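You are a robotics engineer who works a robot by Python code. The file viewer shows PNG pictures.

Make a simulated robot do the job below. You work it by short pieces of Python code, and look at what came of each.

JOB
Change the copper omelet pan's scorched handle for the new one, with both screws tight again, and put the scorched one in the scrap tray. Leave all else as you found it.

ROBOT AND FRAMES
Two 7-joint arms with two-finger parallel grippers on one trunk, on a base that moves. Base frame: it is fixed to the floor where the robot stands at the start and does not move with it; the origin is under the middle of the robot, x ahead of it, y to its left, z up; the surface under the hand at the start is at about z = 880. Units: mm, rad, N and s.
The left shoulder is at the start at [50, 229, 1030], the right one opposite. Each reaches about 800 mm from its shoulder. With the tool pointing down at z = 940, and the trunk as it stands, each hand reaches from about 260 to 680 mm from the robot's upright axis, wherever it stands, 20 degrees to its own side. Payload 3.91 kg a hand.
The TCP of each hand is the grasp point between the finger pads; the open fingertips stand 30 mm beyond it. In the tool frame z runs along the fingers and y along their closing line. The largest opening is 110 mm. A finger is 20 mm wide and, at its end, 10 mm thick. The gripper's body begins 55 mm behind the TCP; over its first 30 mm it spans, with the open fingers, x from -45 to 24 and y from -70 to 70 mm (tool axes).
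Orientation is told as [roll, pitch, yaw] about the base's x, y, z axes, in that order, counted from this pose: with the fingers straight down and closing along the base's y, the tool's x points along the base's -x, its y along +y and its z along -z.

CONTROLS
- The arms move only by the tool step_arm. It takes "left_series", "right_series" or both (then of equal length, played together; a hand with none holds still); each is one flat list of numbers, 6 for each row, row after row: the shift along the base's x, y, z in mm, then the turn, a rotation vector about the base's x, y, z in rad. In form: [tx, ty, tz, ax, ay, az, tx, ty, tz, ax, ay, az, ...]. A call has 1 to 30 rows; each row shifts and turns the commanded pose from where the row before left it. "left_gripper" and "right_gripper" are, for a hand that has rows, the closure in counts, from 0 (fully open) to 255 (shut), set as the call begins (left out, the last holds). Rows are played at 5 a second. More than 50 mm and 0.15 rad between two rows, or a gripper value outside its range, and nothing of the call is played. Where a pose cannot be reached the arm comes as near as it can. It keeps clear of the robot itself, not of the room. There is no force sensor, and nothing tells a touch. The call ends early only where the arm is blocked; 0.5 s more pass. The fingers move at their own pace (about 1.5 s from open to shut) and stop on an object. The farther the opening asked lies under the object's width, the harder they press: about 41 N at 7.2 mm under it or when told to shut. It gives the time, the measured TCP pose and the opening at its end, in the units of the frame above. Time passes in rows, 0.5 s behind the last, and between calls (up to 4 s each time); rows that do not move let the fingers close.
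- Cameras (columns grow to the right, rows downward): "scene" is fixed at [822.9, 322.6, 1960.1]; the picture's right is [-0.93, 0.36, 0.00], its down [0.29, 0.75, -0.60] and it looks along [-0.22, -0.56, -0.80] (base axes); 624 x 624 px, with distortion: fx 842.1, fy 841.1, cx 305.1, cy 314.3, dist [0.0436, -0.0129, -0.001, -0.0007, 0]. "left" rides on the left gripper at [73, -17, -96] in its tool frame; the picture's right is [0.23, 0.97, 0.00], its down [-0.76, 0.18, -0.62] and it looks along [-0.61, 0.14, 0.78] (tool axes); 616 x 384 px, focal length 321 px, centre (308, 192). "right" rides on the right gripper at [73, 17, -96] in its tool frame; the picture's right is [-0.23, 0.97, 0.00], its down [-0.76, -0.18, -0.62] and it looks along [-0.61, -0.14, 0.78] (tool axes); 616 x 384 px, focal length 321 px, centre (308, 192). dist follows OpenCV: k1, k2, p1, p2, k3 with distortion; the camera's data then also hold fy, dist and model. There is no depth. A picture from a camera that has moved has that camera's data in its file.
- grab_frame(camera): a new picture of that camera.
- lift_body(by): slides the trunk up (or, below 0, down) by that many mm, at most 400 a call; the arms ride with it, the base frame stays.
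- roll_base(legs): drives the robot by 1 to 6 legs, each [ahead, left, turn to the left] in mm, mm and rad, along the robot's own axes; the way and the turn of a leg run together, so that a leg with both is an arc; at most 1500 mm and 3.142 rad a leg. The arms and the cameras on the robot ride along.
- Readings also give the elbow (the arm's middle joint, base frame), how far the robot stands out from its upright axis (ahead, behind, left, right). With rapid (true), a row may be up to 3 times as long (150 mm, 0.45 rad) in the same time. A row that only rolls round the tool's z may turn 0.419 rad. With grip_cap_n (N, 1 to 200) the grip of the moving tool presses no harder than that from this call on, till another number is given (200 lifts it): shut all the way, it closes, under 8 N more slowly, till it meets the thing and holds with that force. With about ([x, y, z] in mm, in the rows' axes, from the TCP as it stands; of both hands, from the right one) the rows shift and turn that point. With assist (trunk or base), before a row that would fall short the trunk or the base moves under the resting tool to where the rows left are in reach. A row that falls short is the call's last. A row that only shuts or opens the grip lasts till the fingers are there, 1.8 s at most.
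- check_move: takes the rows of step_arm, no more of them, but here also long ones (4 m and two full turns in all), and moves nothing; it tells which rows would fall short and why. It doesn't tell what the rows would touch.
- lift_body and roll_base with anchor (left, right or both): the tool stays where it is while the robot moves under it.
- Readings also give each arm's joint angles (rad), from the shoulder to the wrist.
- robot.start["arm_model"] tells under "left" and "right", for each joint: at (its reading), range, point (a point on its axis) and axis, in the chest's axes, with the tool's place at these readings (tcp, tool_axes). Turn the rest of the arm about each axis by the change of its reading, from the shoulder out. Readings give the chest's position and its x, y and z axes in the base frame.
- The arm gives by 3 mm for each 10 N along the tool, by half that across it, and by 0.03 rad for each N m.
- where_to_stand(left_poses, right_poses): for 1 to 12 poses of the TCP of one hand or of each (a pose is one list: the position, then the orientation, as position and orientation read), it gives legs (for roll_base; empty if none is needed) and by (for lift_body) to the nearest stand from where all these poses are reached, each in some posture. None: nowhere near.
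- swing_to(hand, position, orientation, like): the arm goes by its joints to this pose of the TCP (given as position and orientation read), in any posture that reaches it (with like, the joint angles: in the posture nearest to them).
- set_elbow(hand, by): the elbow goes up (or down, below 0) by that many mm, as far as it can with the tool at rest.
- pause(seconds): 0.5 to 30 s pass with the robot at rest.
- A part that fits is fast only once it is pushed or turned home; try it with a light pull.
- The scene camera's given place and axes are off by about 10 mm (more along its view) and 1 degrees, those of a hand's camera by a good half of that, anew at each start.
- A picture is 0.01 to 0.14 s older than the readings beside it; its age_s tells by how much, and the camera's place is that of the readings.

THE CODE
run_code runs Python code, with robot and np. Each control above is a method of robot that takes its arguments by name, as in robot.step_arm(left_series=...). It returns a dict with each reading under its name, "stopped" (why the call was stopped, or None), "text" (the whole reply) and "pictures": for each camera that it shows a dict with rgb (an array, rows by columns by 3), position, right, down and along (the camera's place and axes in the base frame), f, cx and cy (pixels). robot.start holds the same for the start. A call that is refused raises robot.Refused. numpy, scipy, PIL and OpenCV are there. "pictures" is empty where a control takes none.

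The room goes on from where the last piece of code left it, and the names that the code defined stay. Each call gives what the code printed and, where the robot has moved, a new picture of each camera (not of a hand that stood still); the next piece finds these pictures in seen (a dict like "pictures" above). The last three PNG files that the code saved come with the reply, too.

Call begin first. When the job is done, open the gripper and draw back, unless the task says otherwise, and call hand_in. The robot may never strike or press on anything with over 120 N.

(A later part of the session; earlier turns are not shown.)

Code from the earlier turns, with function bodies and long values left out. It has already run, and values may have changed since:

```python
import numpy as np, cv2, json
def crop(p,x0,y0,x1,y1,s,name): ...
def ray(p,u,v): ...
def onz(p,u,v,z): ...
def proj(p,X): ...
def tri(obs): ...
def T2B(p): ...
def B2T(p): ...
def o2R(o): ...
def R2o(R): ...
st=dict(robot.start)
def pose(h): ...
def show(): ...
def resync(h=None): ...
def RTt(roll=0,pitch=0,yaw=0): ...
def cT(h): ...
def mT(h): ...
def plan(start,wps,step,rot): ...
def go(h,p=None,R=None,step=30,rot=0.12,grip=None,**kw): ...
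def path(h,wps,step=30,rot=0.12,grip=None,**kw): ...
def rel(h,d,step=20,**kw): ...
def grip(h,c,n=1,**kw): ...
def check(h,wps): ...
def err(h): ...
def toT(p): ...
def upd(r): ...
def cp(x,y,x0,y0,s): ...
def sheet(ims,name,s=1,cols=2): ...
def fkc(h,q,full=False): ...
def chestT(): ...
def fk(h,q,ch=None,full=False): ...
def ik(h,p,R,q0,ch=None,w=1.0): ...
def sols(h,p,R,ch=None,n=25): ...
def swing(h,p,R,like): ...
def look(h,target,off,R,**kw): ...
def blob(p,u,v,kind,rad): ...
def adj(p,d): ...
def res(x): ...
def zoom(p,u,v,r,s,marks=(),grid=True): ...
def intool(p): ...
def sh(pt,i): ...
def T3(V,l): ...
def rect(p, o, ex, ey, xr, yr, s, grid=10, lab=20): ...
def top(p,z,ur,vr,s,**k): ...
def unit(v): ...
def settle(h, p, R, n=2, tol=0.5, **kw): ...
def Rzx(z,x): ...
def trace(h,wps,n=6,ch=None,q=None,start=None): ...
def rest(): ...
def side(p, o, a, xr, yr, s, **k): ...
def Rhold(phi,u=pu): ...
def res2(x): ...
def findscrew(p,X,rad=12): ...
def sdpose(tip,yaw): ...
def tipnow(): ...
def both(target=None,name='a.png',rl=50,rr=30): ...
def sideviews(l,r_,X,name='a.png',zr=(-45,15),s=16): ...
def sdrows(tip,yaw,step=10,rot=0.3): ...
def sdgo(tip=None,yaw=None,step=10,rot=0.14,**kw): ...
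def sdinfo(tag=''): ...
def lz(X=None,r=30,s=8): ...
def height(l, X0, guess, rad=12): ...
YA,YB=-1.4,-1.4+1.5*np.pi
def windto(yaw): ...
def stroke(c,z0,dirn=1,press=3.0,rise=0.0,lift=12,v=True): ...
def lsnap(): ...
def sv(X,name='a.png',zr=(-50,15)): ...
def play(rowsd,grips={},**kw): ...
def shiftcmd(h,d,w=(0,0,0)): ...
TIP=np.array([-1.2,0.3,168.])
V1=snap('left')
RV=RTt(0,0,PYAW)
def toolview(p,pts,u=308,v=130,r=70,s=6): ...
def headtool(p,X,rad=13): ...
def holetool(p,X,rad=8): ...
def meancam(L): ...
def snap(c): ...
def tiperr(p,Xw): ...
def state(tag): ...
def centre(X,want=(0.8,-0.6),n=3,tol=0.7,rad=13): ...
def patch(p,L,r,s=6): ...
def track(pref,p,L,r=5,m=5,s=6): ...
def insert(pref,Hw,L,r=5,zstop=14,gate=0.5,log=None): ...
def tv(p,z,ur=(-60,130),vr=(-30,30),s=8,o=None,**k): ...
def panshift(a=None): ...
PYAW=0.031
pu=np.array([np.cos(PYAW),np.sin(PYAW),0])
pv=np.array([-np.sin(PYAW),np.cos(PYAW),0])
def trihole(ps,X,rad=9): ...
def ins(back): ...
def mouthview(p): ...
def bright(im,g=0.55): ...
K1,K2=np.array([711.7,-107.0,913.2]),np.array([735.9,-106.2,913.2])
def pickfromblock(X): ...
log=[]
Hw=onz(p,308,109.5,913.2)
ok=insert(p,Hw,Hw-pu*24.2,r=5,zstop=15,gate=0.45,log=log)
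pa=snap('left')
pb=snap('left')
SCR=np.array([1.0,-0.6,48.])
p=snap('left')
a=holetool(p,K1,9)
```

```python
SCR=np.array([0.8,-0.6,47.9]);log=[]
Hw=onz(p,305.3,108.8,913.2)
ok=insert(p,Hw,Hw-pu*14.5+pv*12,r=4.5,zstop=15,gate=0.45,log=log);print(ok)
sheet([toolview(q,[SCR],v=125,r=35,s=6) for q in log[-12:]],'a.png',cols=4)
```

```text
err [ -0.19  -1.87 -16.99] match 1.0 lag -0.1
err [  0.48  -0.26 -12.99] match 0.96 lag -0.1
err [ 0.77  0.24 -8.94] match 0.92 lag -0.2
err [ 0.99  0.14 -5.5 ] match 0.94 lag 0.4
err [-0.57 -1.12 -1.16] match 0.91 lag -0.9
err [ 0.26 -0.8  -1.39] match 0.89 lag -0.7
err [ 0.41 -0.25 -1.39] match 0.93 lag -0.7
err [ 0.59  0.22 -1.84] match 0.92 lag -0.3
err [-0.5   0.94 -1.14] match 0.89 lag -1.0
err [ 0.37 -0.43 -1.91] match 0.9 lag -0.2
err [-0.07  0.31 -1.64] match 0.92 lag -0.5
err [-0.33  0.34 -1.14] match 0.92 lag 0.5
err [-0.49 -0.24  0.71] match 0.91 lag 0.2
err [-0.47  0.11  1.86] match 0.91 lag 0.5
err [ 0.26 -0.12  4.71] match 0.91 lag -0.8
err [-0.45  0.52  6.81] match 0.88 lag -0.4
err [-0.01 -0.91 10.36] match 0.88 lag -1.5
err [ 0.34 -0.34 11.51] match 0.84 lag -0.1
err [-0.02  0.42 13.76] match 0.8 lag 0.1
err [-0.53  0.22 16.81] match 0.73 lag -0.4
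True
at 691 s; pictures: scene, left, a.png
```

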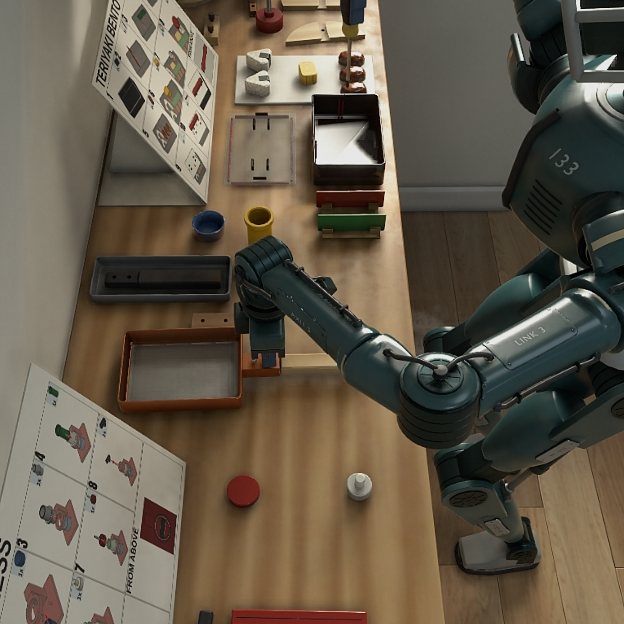

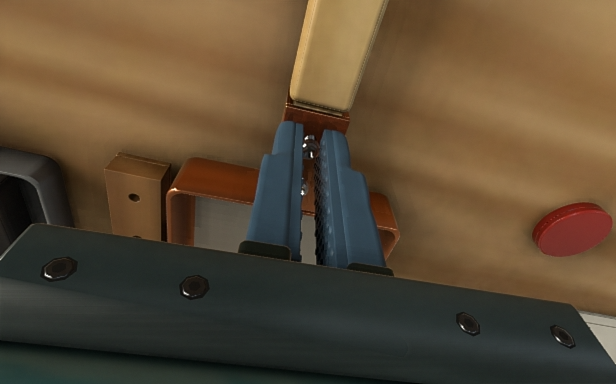

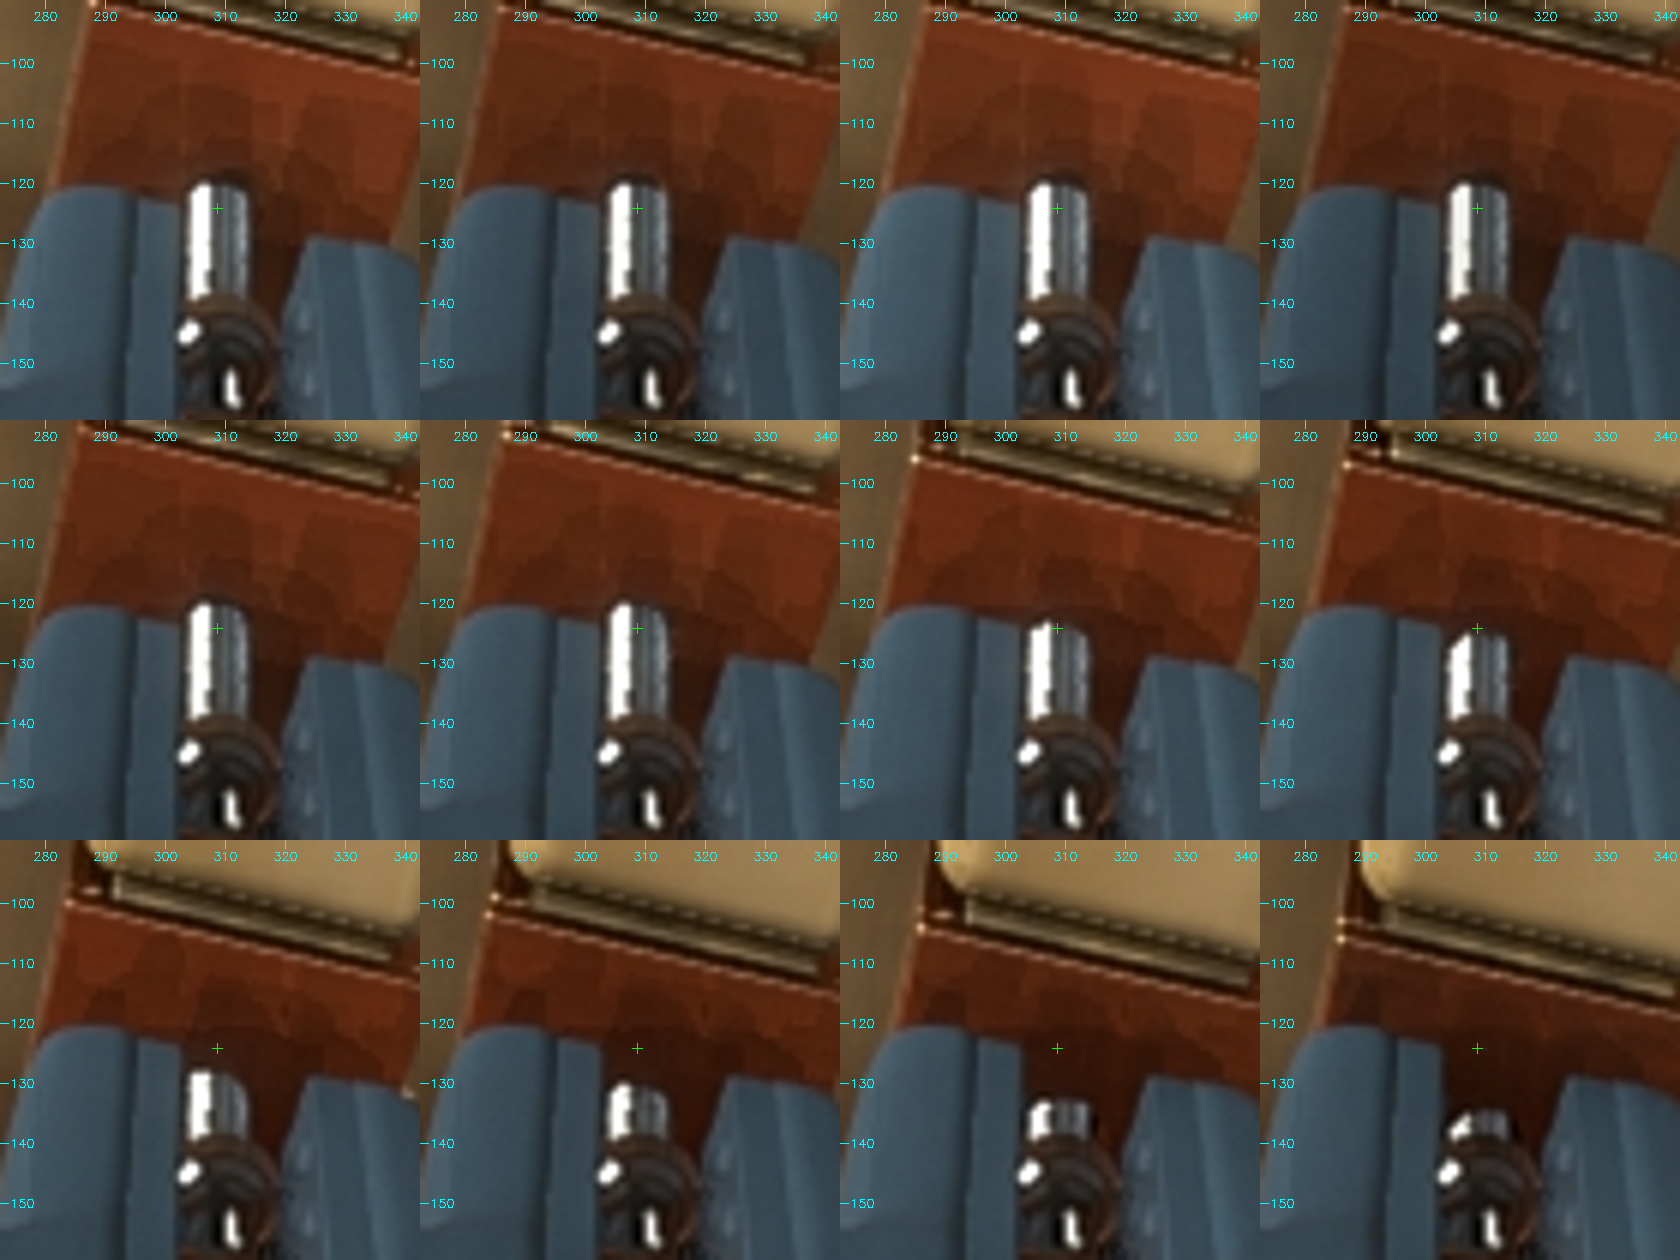

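```python
grip('left',204,n=4);rel('left',[0,0,50],step=8)
go('left',[690,-220,1040],RTt(0,0,-np.pi/2),rot=0.14,grip=60)
r=upd(robot.roll_base(legs=[[-5,150,0]]));resync();show()
go('left',[722,-90,1000],RTt(0,0,-np.pi/2+PYAW),rot=0.14)
go('left',[722,-85,950],RTt(0,-0.62,-np.pi/2+PYAW),step=15);rest();V2=snap('left')
def sideimg(p,K): return rect(p,[K[0],K[1],0],pu,[0,0,-1],(-30,55),(-930,-895),16,grid=2,lab=10)
sheet([sideimg(V1,np.array([711.2,-107.3])),sideimg(V2,np.array([711.9,-107.5]))],'a.png',cols=1)
```

```text
left T [ 685.41  -60.4  1038.3 ] rpyT [0.0, 0.001, -1.568] open 84.5 q [1.709, 0.363, -1.555, 1.501, 1.693, -1.644, -0.426] elbT [ 542.61  204.32 1204.1 ]
right T [ 580.37 -391.44 1231.2 ] rpyT [-0.002, 0.004, 0.309] open 32.4 q [2.407, 0.955, -1.803, 1.749, 2.135, -1.934, 0.536] elbT [ 384.82 -588.94 1302.9 ]
t 699.1 baseT [ 198.39 -118.35] 0.005 chest [144.8, -179.7, 1164.6] out [543.0, 295.0, 380.0, 537.0]
at 702 s; pictures: scene, right, left, a.png
```

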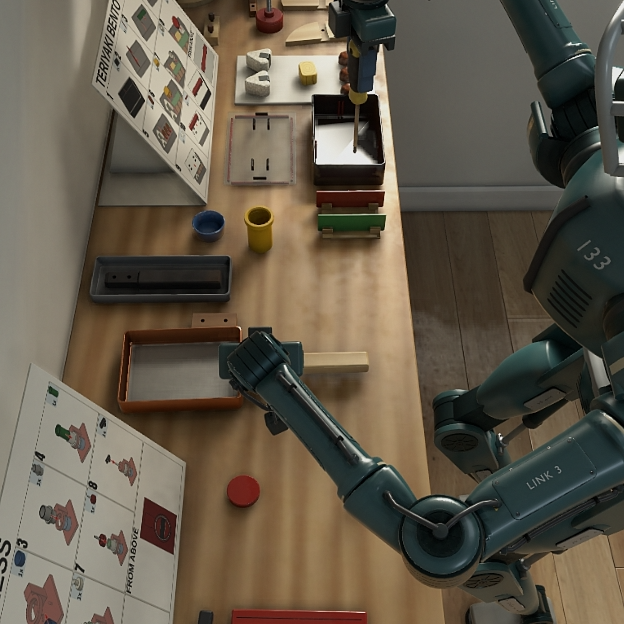

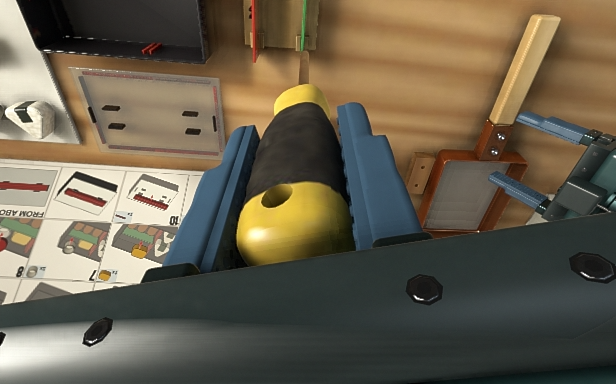

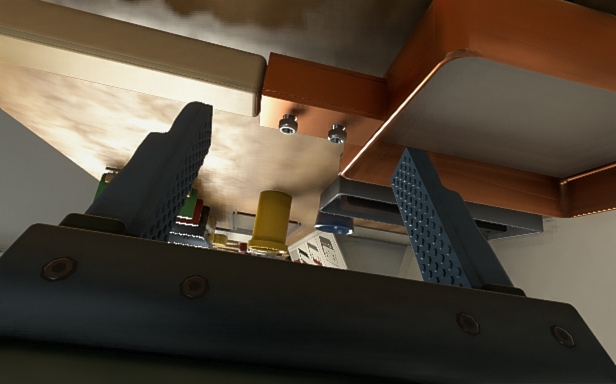

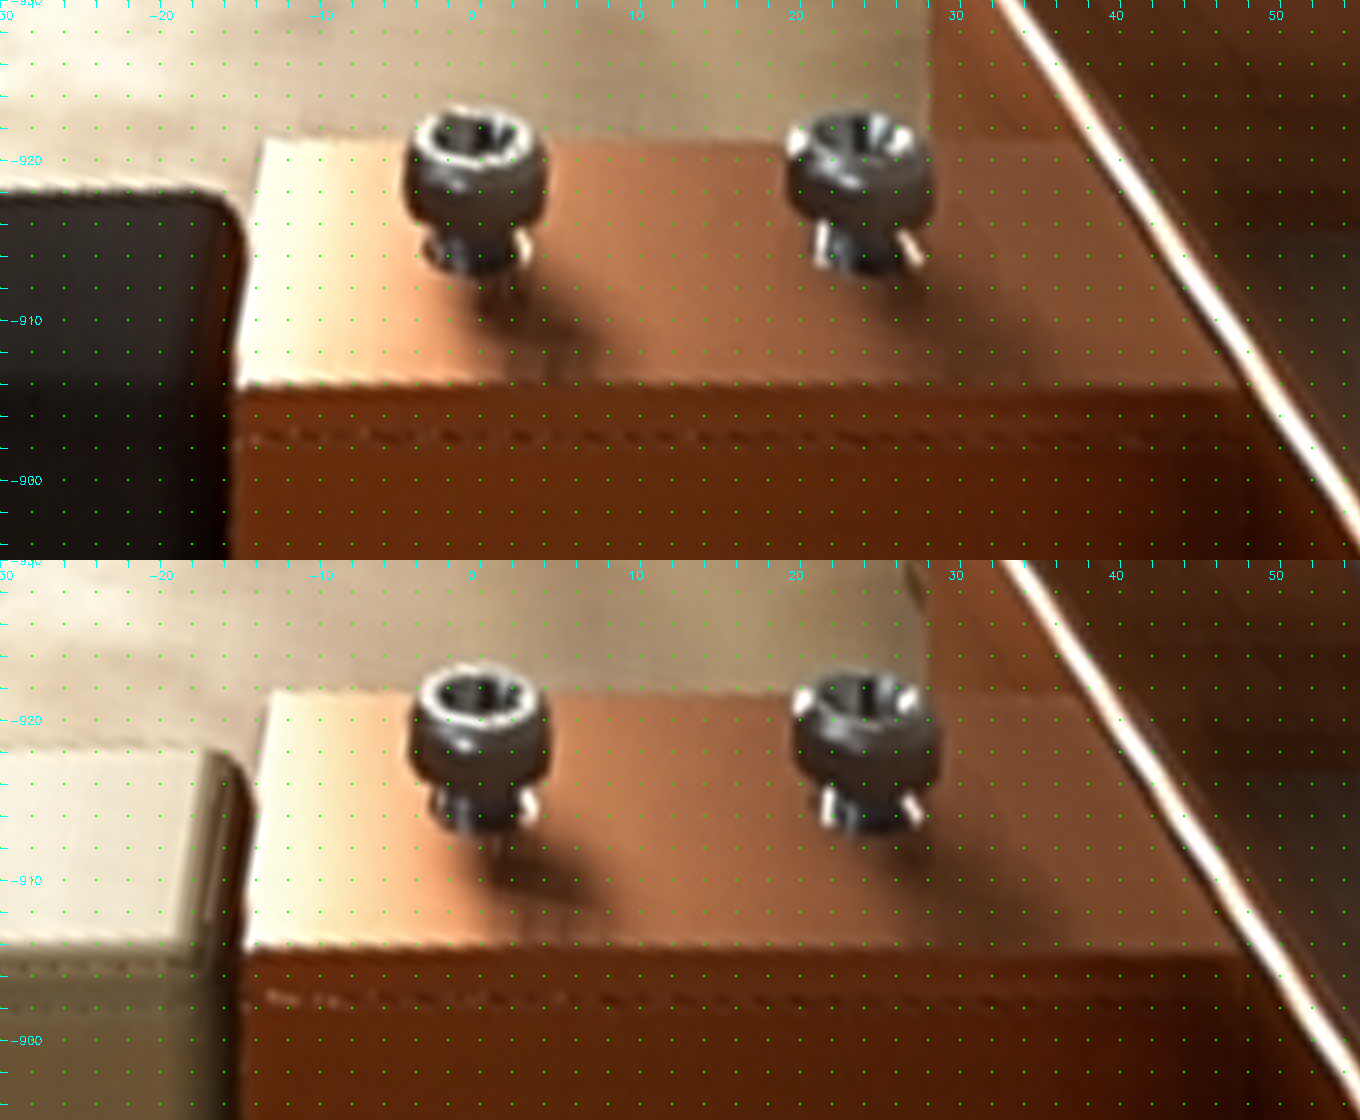

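```python
RHo=Rhold(0.87,pu)
S1=np.array([711.9,-107.5,917.05]);S2=S1+pu*24.15
PHo=S1-pu*45.5;PHo[2]=917.5
go('left',[722,-85,990],RTt(0,-0.2,-np.pi/2+PYAW),step=15)
W=[([680,-90,1040.],RTt(0,0,-2.2)),([640,-90,1030.],RTt(0,0.3,-2.9)),(PHo+[-5,0,60],RHo)]
trace('left',W);t=check('left',W);print(t)
path('left',W,rot=0.14,grip=130)
go('left',PHo,RHo,step=8)
for i in range(3):
    rest();p=snap('left');a=headtool(p,S1+[0,0,2.6]);b=headtool(p,S2+[0,0,2.6]);print(p['tool'][0],a,b)
    dy=a[0][1]+0.6
    if abs(dy)<0.4: break
    rel('left',p['tool'][1][:,1]*dy*0.8)
show()
```

```text
[ 1.71  0.29 -1.54  1.47  1.69 -1.66 -1.02] 0.0 elbow [ 548.77  179.03 1201.41]
[ 1.76  0.34 -1.61  1.84  1.46 -1.59 -1.41] 0.0 elbow [ 542.48  194.15 1215.46]
[ 1.72  0.25 -1.91  2.04  0.72 -1.52 -1.18] 0.0 elbow [ 551.51  168.96 1197.2 ]
every row is in reach
[ 664.77 -109.    918.19] (array([31.04,  0.36, 34.32]), array([ 711.01, -107.87,  919.65]), array([328.2,  74.7]), np.float64(10.8)) (array([46.64,  0.24, 52.71]), array([ 735.11, -106.98,  919.65]), array([335.5,  24.2]), np.float64(10.8))
[ 665.14 -109.77  918.11] (array([31.13, -0.63, 34.15]), array([ 711.27, -107.58,  919.65]), array([326.,  74.]), np.float64(10.8)) (array([46.65, -0.73, 52.36]), array([ 735.18, -106.67,  919.65]), array([333.4,  23.8]), np.float64(10.8))
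left T [ 664.98 -109.91  918.  ] rpyT [0.002, 0.865, -3.106] open 54.0 q [1.607, 0.215, -2.0, 1.965, 0.593, -1.475, -1.119] elbT [ 556.58  161.07 1159.  ]
right T [ 580.56 -393.93 1231.  ] rpyT [-0.001, 0.004, 0.309] open 32.4 q [2.412, 0.946, -1.799, 1.733, 2.142, -1.946, 0.532] elbT [ 384.25 -587.12 1302.  ]
t 710.9 baseT [ 199.36 -115.53] 0.0 chest [144.5, -183.4, 1156.8] out [497.0, 295.0, 340.0, 537.0]
at 711 s; pictures: scene, left
```

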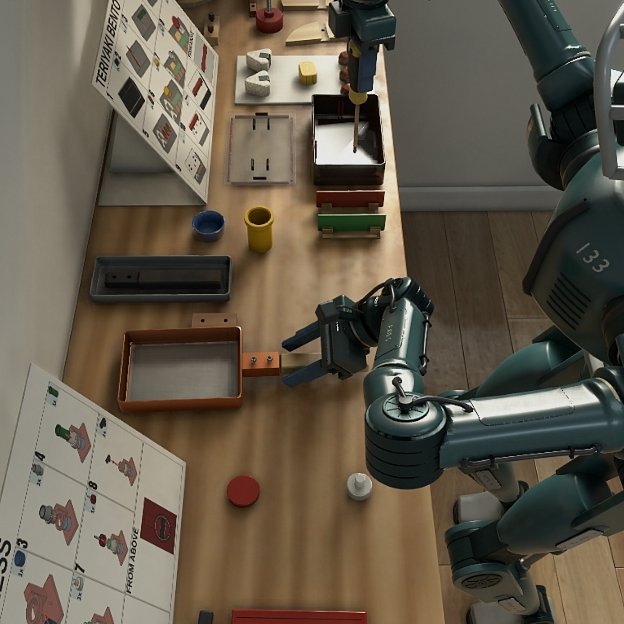

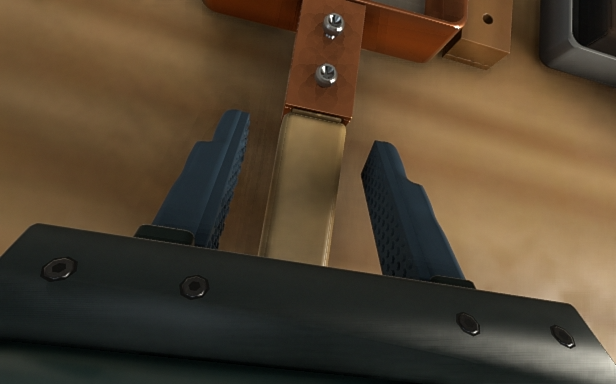

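```python
grip('left',255,n=6,grip_cap_n=200);rest();LREF=snap('left');print(st['left_opening'])
X1l=findscrew(LREF,S1+[0,0,2.6])[0];X2l=findscrew(LREF,S2+[0,0,2.6])[0];print(X1l,X2l)
resync('right')
path('right',[sdpose([660,-260,1030],0.3),sdpose(S1+[0,-20,70],0.3),sdpose(S1+[0,0,35],0.3)],step=25)
cur={'tip':S1+[0,0,35],'yaw':0.3};sdgo(yaw=1.7,rot=0.145);sdgo(S1+[0,0,14],step=5);rest();sdinfo()
r_=snap('right');Xr=findscrew(r_,S1+[0,0,2.6],8)[0];print(Xr)
sv((X1l,Xr));
```

```text
27.2
[ 711.57 -107.44  919.65] [ 735.83 -106.61  919.65]
 cmd [ 711.9  -107.5   931.05] 1.7 tip [ 711.13 -106.28  930.8 ] dif [-0.77  1.22 -0.25] tilt [-3. -1.] dyaw -0.002 chest z 1159.9 q7 -0.668
[ 711.21 -108.31  919.65]
n [-0.21 -0.98 -0.  ]
n [ 0.99 -0.15  0.  ]
at 722 s; pictures: scene, right, left, a.png
```

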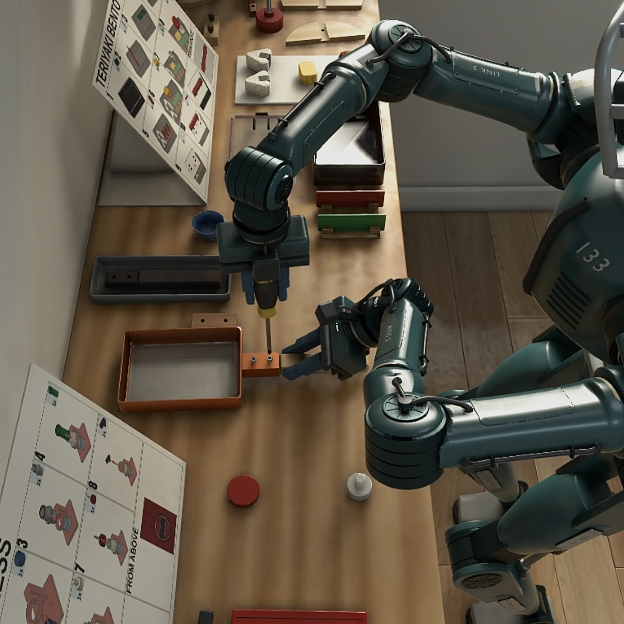

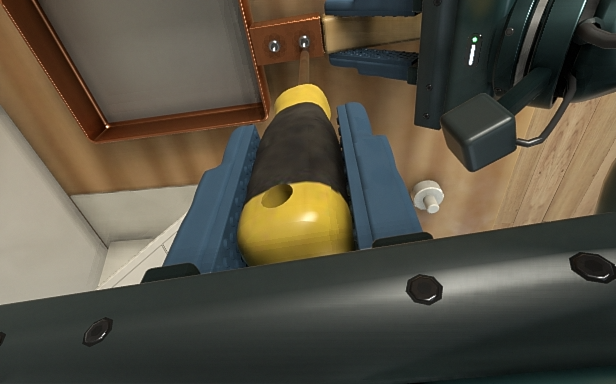

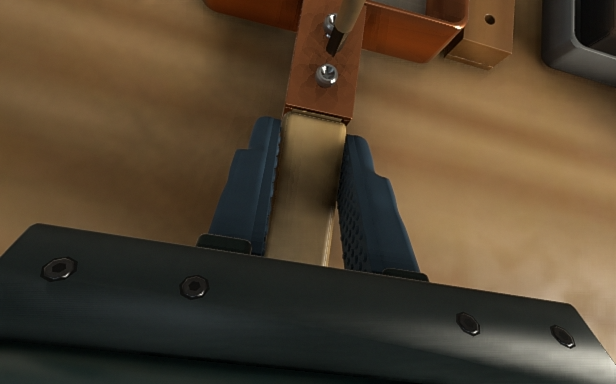

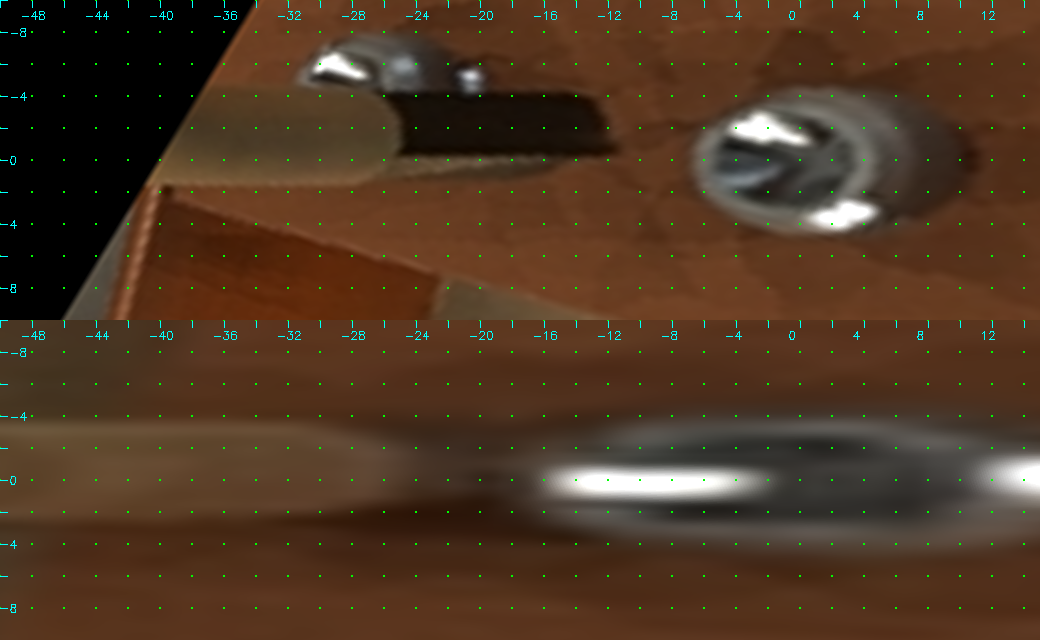

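```python
def tipavg():
    t,R=snap('right')['tool'];return t+R@TIP
def seat(sxy,z0,yaw,press=3.0):
    # sxy: the screw's axis in the right arm's readings; z0: tip height when seated
    windto(yaw);c=np.array(sxy,float)+cur.get('bias',np.zeros(2))
    sdgo([*c,z0+9],step=4)
    for i in range(3):
        e=sxy-tipavg()[:2]
        if np.linalg.norm(e)<0.9: break
        c=c+0.7*e;sdgo([*c,z0+9])
    sdgo([*c,z0+2],step=2.5);sdgo([*c,z0-press],step=2);t=tipavg()
    print('seat: hover err',e,'tip',t,'over',round(t[2]-z0,1));return c,t[2]-z0
def heights():
    l=lsnap();return l,height(l,X1l-[0,0,2.6],HH[0]),height(l,X2l-[0,0,2.6],HH[1])
HH=[2.6,2.6];SX=[np.array([711.5,-108.0]),np.array([735.6,-107.2])]
def tight_stroke(i,ya=YB,yb=YA,press=3.0,pitch=0.8):
    z0=912.4+HH[i];c,over=seat(SX[i],z0,ya,press)
    if over>2.2: sdgo([*c,z0+14],step=3);print('not seated');return False
    d=(ya-yb)/2/np.pi*pitch
    sdgo([*c,z0-press-d],yaw=yb,rot=0.145);t=tipavg();print('end tip',t,'dyaw',err('right')[1][2])
    sdgo([*c,z0+17],step=3);l,a,b=heights();print('heights',a,b);HH[i]=(a,b)[i][0];LOG.append(zoom(l,330,50,42,6));return True
LOG=[zoom(LREF,330,50,42,6)]
tight_stroke(0);tight_stroke(0)
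sheet(LOG,'a.png',cols=3)
```

```text
seat: hover err [0.65 0.37] tip [ 711.72 -108.68  915.64] over 0.6
end tip [ 713.46 -107.91  914.23] dyaw 0.005
heights (np.float64(1.35), np.float64(0.73), np.float64(10.5)) (np.float64(1.75), np.float64(4.63), np.float64(6.7))
seat: hover err [ 0.15 -0.2 ] tip [ 712.64 -108.94  913.85] over 0.1
end tip [ 712.92 -107.13  913.04] dyaw 0.001
heights (np.float64(0.9), np.float64(0.57), np.float64(10.5)) (np.float64(2.35), np.float64(2.45), np.float64(9.1))
at 751 s; pictures: scene, right, a.png
```

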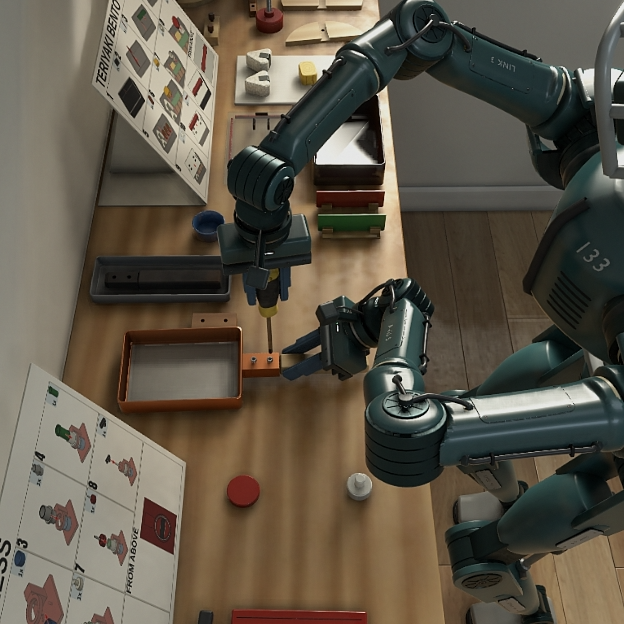

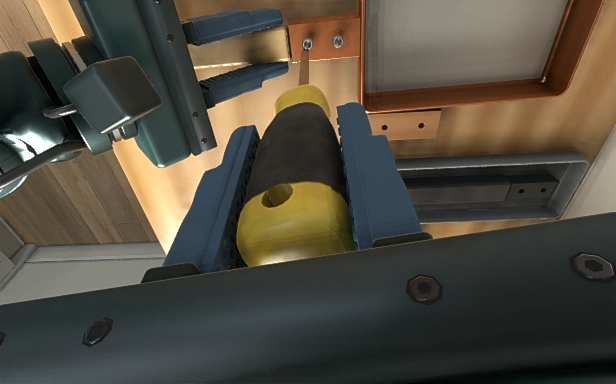

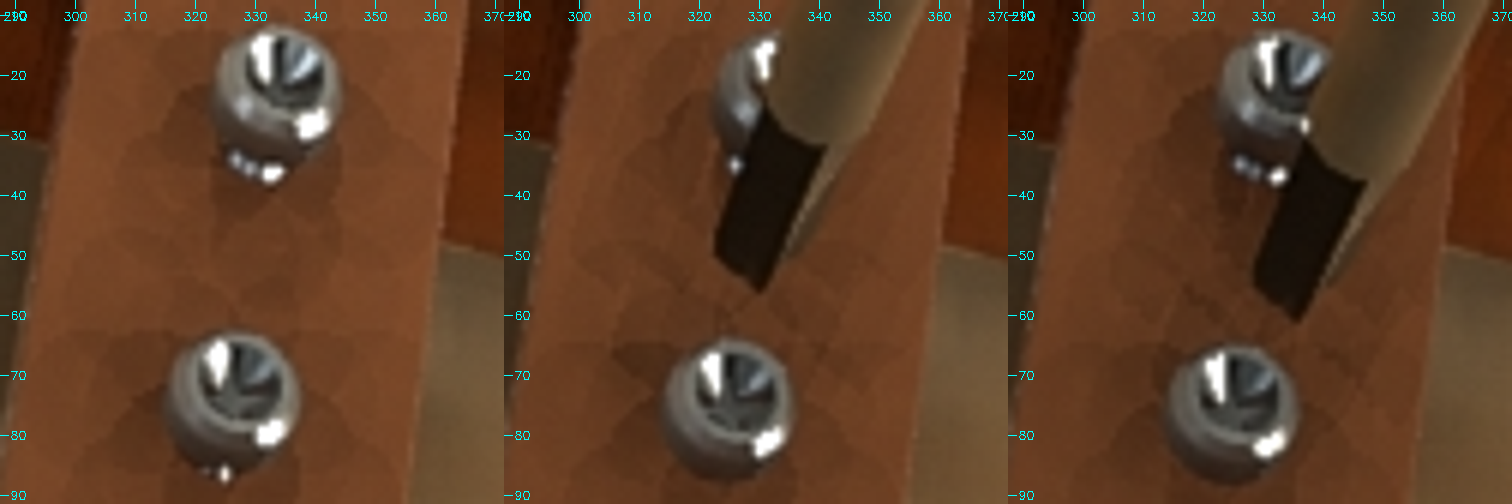

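```python
SX=[np.array([712.1,-108.1]),np.array([736.2,-107.3])];LOG=[]
sdgo([*SX[1],935],step=8)
for k in range(3):
    if not tight_stroke(1): break
sheet(LOG,'a.png',cols=3)
```

```text
seat: hover err [0.64 0.15] tip [ 735.95 -107.2   914.65] over -0.4
end tip [ 735.92 -106.84  913.95] dyaw 0.004
heights (np.float64(0.8), np.float64(0.7), np.float64(10.5)) (np.float64(1.4), np.float64(0.35), np.float64(10.4))
seat: hover err [ 0.34 -0.4 ] tip [ 736.16 -107.43  914.62] over 0.8
end tip [ 736.92 -106.97  913.24] dyaw 0.007
heights (np.float64(0.75), np.float64(0.7), np.float64(10.4)) (np.float64(1.0), np.float64(0.38), np.float64(10.2))
seat: hover err [ 0.68 -0.7 ] tip [ 736.39 -107.41  913.15] over -0.3
end tip [ 735.87 -107.43  913.4 ] dyaw 0.008
heights (np.float64(0.8), np.float64(0.1), np.float64(10.4)) (np.float64(0.25), np.float64(0.36), np.float64(10.3))
at 799 s; pictures: scene, right, a.png
```

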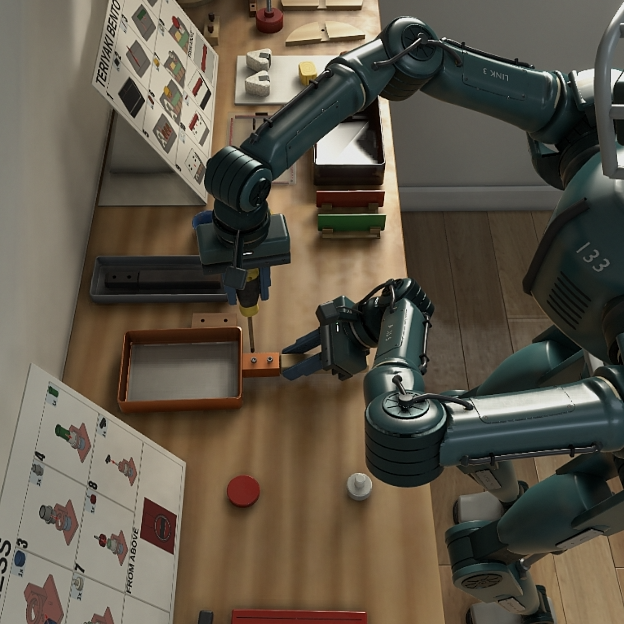

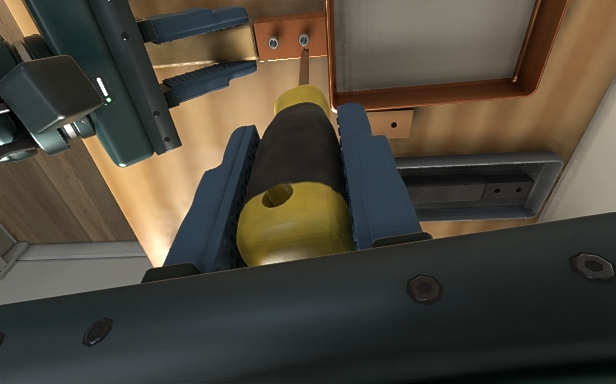

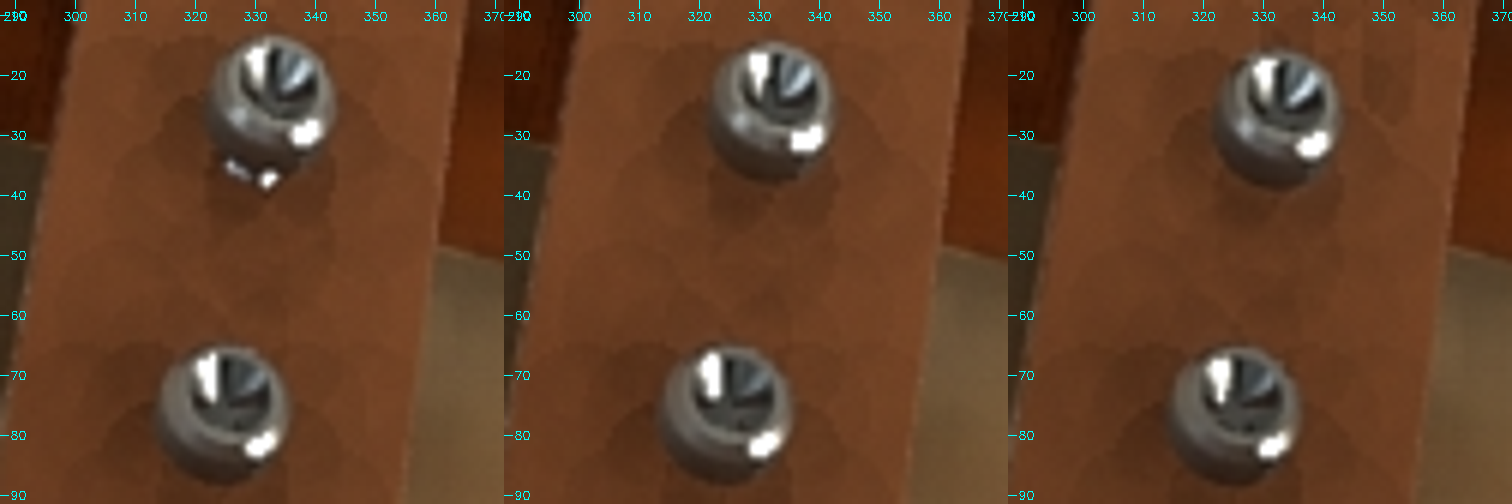

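```python
RREF=snap('right')
def slip(p):
    def g(q):
        im=q['rgb'][176:216,250:305].astype('f4');im=im[...,0]+im[...,1];return cv2.resize(im/im.mean(),None,fx=4,fy=4,interpolation=cv2.INTER_CUBIC)
    a=g(RREF)[20:-20,32:-32];_,mx,_,(x,y)=cv2.minMaxLoc(cv2.matchTemplate(g(p),a,cv2.TM_CCOEFF_NORMED));return (x-32)/4,(y-20)/4,round(mx,2)
def creep(i,press=4.5,inc=0.29,lim=0.022,ya=YB,yb=YA,lift=True):
    z0=912.4+max(HH[i],0);c,over=seat(SX[i],z0,ya,press)
    if over>2.4: sdgo([*c,z0+14],step=3);print('not seated');return 'miss'
    y=ya;out='free';s0=slip(snap('right'))[0]
    while y>yb+1e-6:
        y=max(yb,y-inc);sdgo(yaw=y,rot=0.075);p=snap('right');t=p['tool'][0]+p['tool'][1]@TIP;dy=err('right')[1][2];sl=slip(p)
        print(round(y,2),'dyaw',round(dy,3),'tip',t,'slip',sl,'open',st['right_opening'],'Lyaw',round(err('left')[1][2],3))
        if dy>lim or abs(sl[0]-s0)>2.5 or t[2]-z0>3: out='tight?';break
    if out=='free' and lift:
        sdgo([*c,z0+17],step=3);l,a,b=heights();print('heights',a,b);HH[i]=(a,b)[i][0];LOG.append(zoom(l,330,50,42,6))
    cur['c']=c;return out
LOG=[];o=creep(1);print(o)
if o=='free': o=creep(1);print(o)
LOG.append(zoom(lsnap(),330,50,42,6));sheet(LOG,'a.png',cols=3)
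```

```text
seat: hover err [-0.02  0.19] tip [ 736.4  -107.92  913.08] over 0.4
3.02 dyaw 0.01 tip [ 736.1  -107.68  912.78] slip (0.25, -0.25, 0.97) open 32.1 Lyaw 0.001
2.73 dyaw 0.008 tip [ 736.04 -107.29  913.08] slip (0.25, -0.25, 0.97) open 32.1 Lyaw 0.001
2.44 dyaw 0.012 tip [ 735.41 -107.06  912.98] slip (1.25, -0.25, 0.85) open 32.1 Lyaw 0.001
2.15 dyaw 0.005 tip [ 735.24 -107.43  912.72] slip (1.5, -0.5, 0.82) open 32.1 Lyaw 0.001
1.86 dyaw 0.016 tip [ 736.64 -107.59  913.41] slip (0.75, -0.25, 0.84) open 32.1 Lyaw 0.001
1.57 dyaw 0.004 tip [ 735.94 -107.6   913.23] slip (0.25, 0.0, 0.91) open 32.1 Lyaw 0.001
1.28 dyaw 0.014 tip [ 735.93 -107.31  912.77] slip (0.25, 0.0, 0.96) open 32.1 Lyaw 0.001
0.99 dyaw 0.006 tip [ 736.9  -106.51  912.72] slip (0.0, 0.0, 0.99) open 32.1 Lyaw 0.001
0.7 dyaw 0.012 tip [ 735.63 -106.87  912.16] slip (0.0, 0.0, 0.99) open 32.1 Lyaw 0.001
0.41 dyaw 0.011 tip [ 736.37 -107.14  912.71] slip (0.0, 0.0, 0.98) open 32.1 Lyaw 0.001
0.12 dyaw 0.004 tip [ 736.71 -106.42  913.  ] slip (0.0, 0.25, 0.96) open 32.1 Lyaw 0.001
-0.17 dyaw 0.001 tip [ 736.5  -106.46  912.75] slip (0.0, 0.25, 0.93) open 32.1 Lyaw 0.001
-0.46 dyaw 0.004 tip [ 736.74 -106.93  912.44] slip (0.0, 0.5, 0.93) open 32.1 Lyaw 0.001
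-0.75 dyaw 0.01 tip [ 737.37 -106.91  912.17] slip (0.0, 0.25, 0.95) open 32.1 Lyaw 0.001
-1.04 dyaw 0.004 tip [ 736.54 -107.11  912.28] slip (0.0, 0.25, 0.97) open 32.1 Lyaw 0.001
-1.33 dyaw 0.01 tip [ 736.57 -107.01  912.83] slip (0.25, 0.0, 0.99) open 32.1 Lyaw 0.001
-1.4 dyaw 0.011 tip [ 737.4  -106.88  912.75] slip (0.25, 0.0, 0.99) open 32.1 Lyaw 0.001
heights (np.float64(0.75), np.float64(0.29), np.float64(10.4)) (np.float64(-0.35), np.float64(0.24), np.float64(10.2))
free
seat: hover err [0.04 0.71] tip [ 735.41 -107.12  912.06] over -0.3
3.02 dyaw 0.006 tip [ 736.01 -107.32  912.34] slip (0.25, 0.0, 0.97) open 32.1 Lyaw -0.001
2.73 dyaw 0.011 tip [ 735.79 -107.14  912.45] slip (0.5, 0.0, 0.97) open 32.1 Lyaw -0.001
2.44 dyaw 0.008 tip [ 735.52 -106.95  912.46] slip (1.25, 0.0, 0.85) open 32.1 Lyaw -0.001
2.15 dyaw 0.009 tip [ 735.66 -107.51  911.95] slip (1.5, -0.25, 0.82) open 32.1 Lyaw -0.001
1.86 dyaw 0.005 tip [ 735.64 -107.4   911.8 ] slip (0.75, 0.0, 0.85) open 32.1 Lyaw -0.001
1.57 dyaw 0.008 tip [ 736.44 -107.47  912.64] slip (0.5, 0.0, 0.91) open 32.1 Lyaw -0.001
1.28 dyaw 0.008 tip [ 736.82 -107.56  911.87] slip (0.5, 0.0, 0.96) open 32.1 Lyaw -0.001
0.99 dyaw 0.008 tip [ 736.79 -107.48  912.22] slip (0.25, 0.25, 0.99) open 32.1 Lyaw -0.001
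0.7 dyaw 0.009 tip [ 738.12 -107.06  912.12] slip (0.25, 0.25, 0.98) open 32.1 Lyaw -0.001
0.41 dyaw 0.015 tip [ 735.88 -106.46  912.23] slip (0.25, 0.25, 0.97) open 32.1 Lyaw -0.001
0.12 dyaw 0.015 tip [ 735.86 -107.11  912.68] slip (0.25, 0.25, 0.96) open 32.1 Lyaw -0.001
-0.17 dyaw 0.047 tip [ 735.11 -107.94  911.41] slip (-8.0, 0.0, 0.71) open 33.3 Lyaw -0.022
tight?
at 847 s; pictures: scene, right, a.png
```

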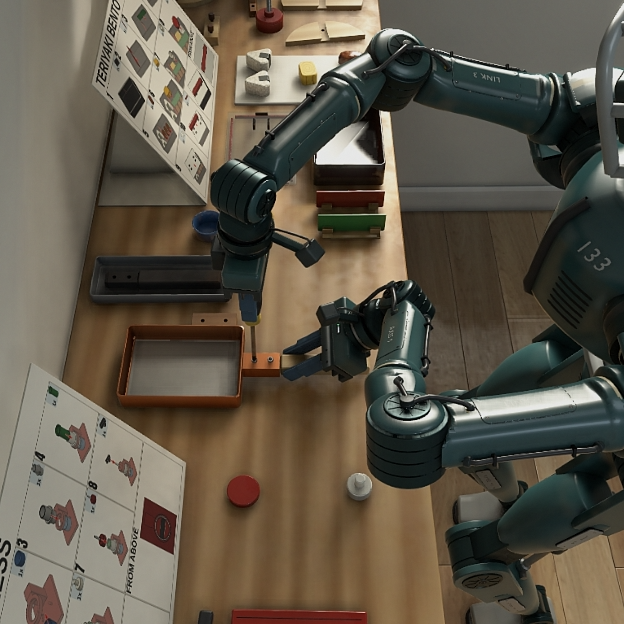

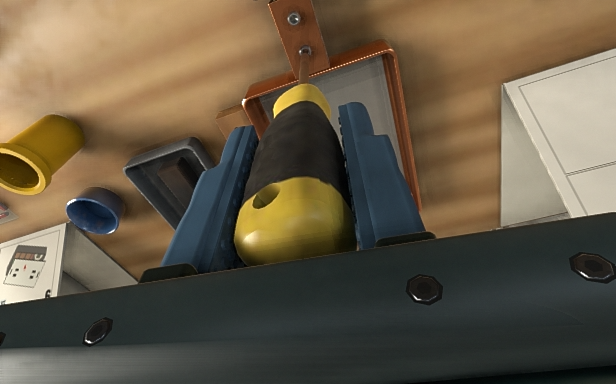

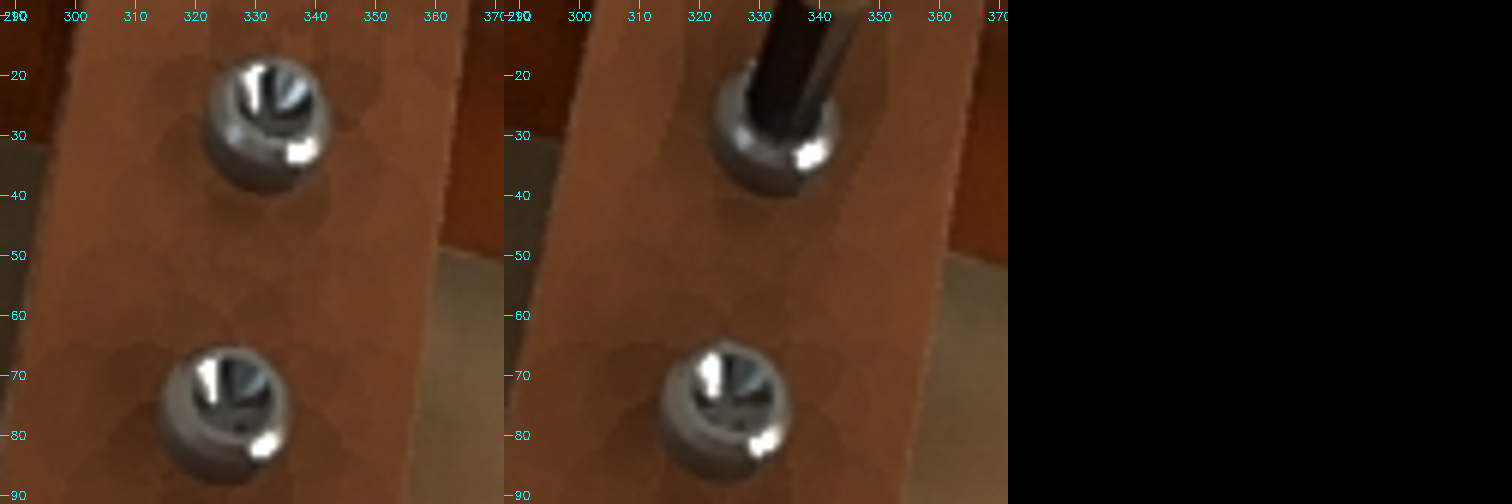

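```python
sdgo(yaw=cur['yaw']+0.04);sdinfo();print(st['right_opening'])
sdgo([*cur['c'],930],step=2.5);sdinfo();rest();show()
l,a,b=heights();print(a,b);print(panshift())
r_=snap('right');print(slip(r_))
sheet([zoom(RREF,305,130,120,3),zoom(r_,305,130,120,3)],'a.png')
sheet([zoom(RREF,305,55,25,12),zoom(r_,305,55,25,12),zoom(l,330,55,50,6)],'b.png',cols=3)
```

```text
cmd [ 735.78 -107.94  907.9 ] -0.13 tip [ 733.99 -107.25  911.61] dif [-1.79  0.69  3.71] tilt [ 4. -4.] dyaw 0.016 chest z 1160.7 q7 1.065
33.4
 cmd [ 735.78 -107.94  930.  ] -0.13 tip [ 736.49 -108.41  921.81] dif [ 0.7  -0.47 -8.19] tilt [ 6. -8.] dyaw 0.02 chest z 1160.0 q7 1.049
left T [ 665.46 -110.9   925.8 ] rpyT [0.008, 0.896, -3.117] open 27.2 q [1.627, 0.215, -2.014, 1.983, 0.572, -1.477, -1.105] elbT [ 551.69  159.87 1168.  ]
right T [ 734.18 -107.19 1090.  ] rpyT [-0.007, -0.007, -0.108] open 33.4 q [1.932, 0.033, -1.794, 1.009, 1.976, -1.595, 1.049] elbT [ 540.05 -335.9  1262.9 ]
t 849.8 baseT [ 199.36 -115.53] 0.0 chest [144.9, -182.3, 1160.0] out [582.0, 295.0, 341.0, 295.0]
(np.float64(1.6), np.float64(0.89), np.float64(10.4)) (np.float64(-1.0), np.float64(1.36), np.float64(9.1))
[(-4.25, -9.5, 0.94), (-1.75, -9.25, 0.88)]
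(-8.0, 0.25, 0.71)
at 850 s; pictures: scene, right, left, a.png, b.png
```

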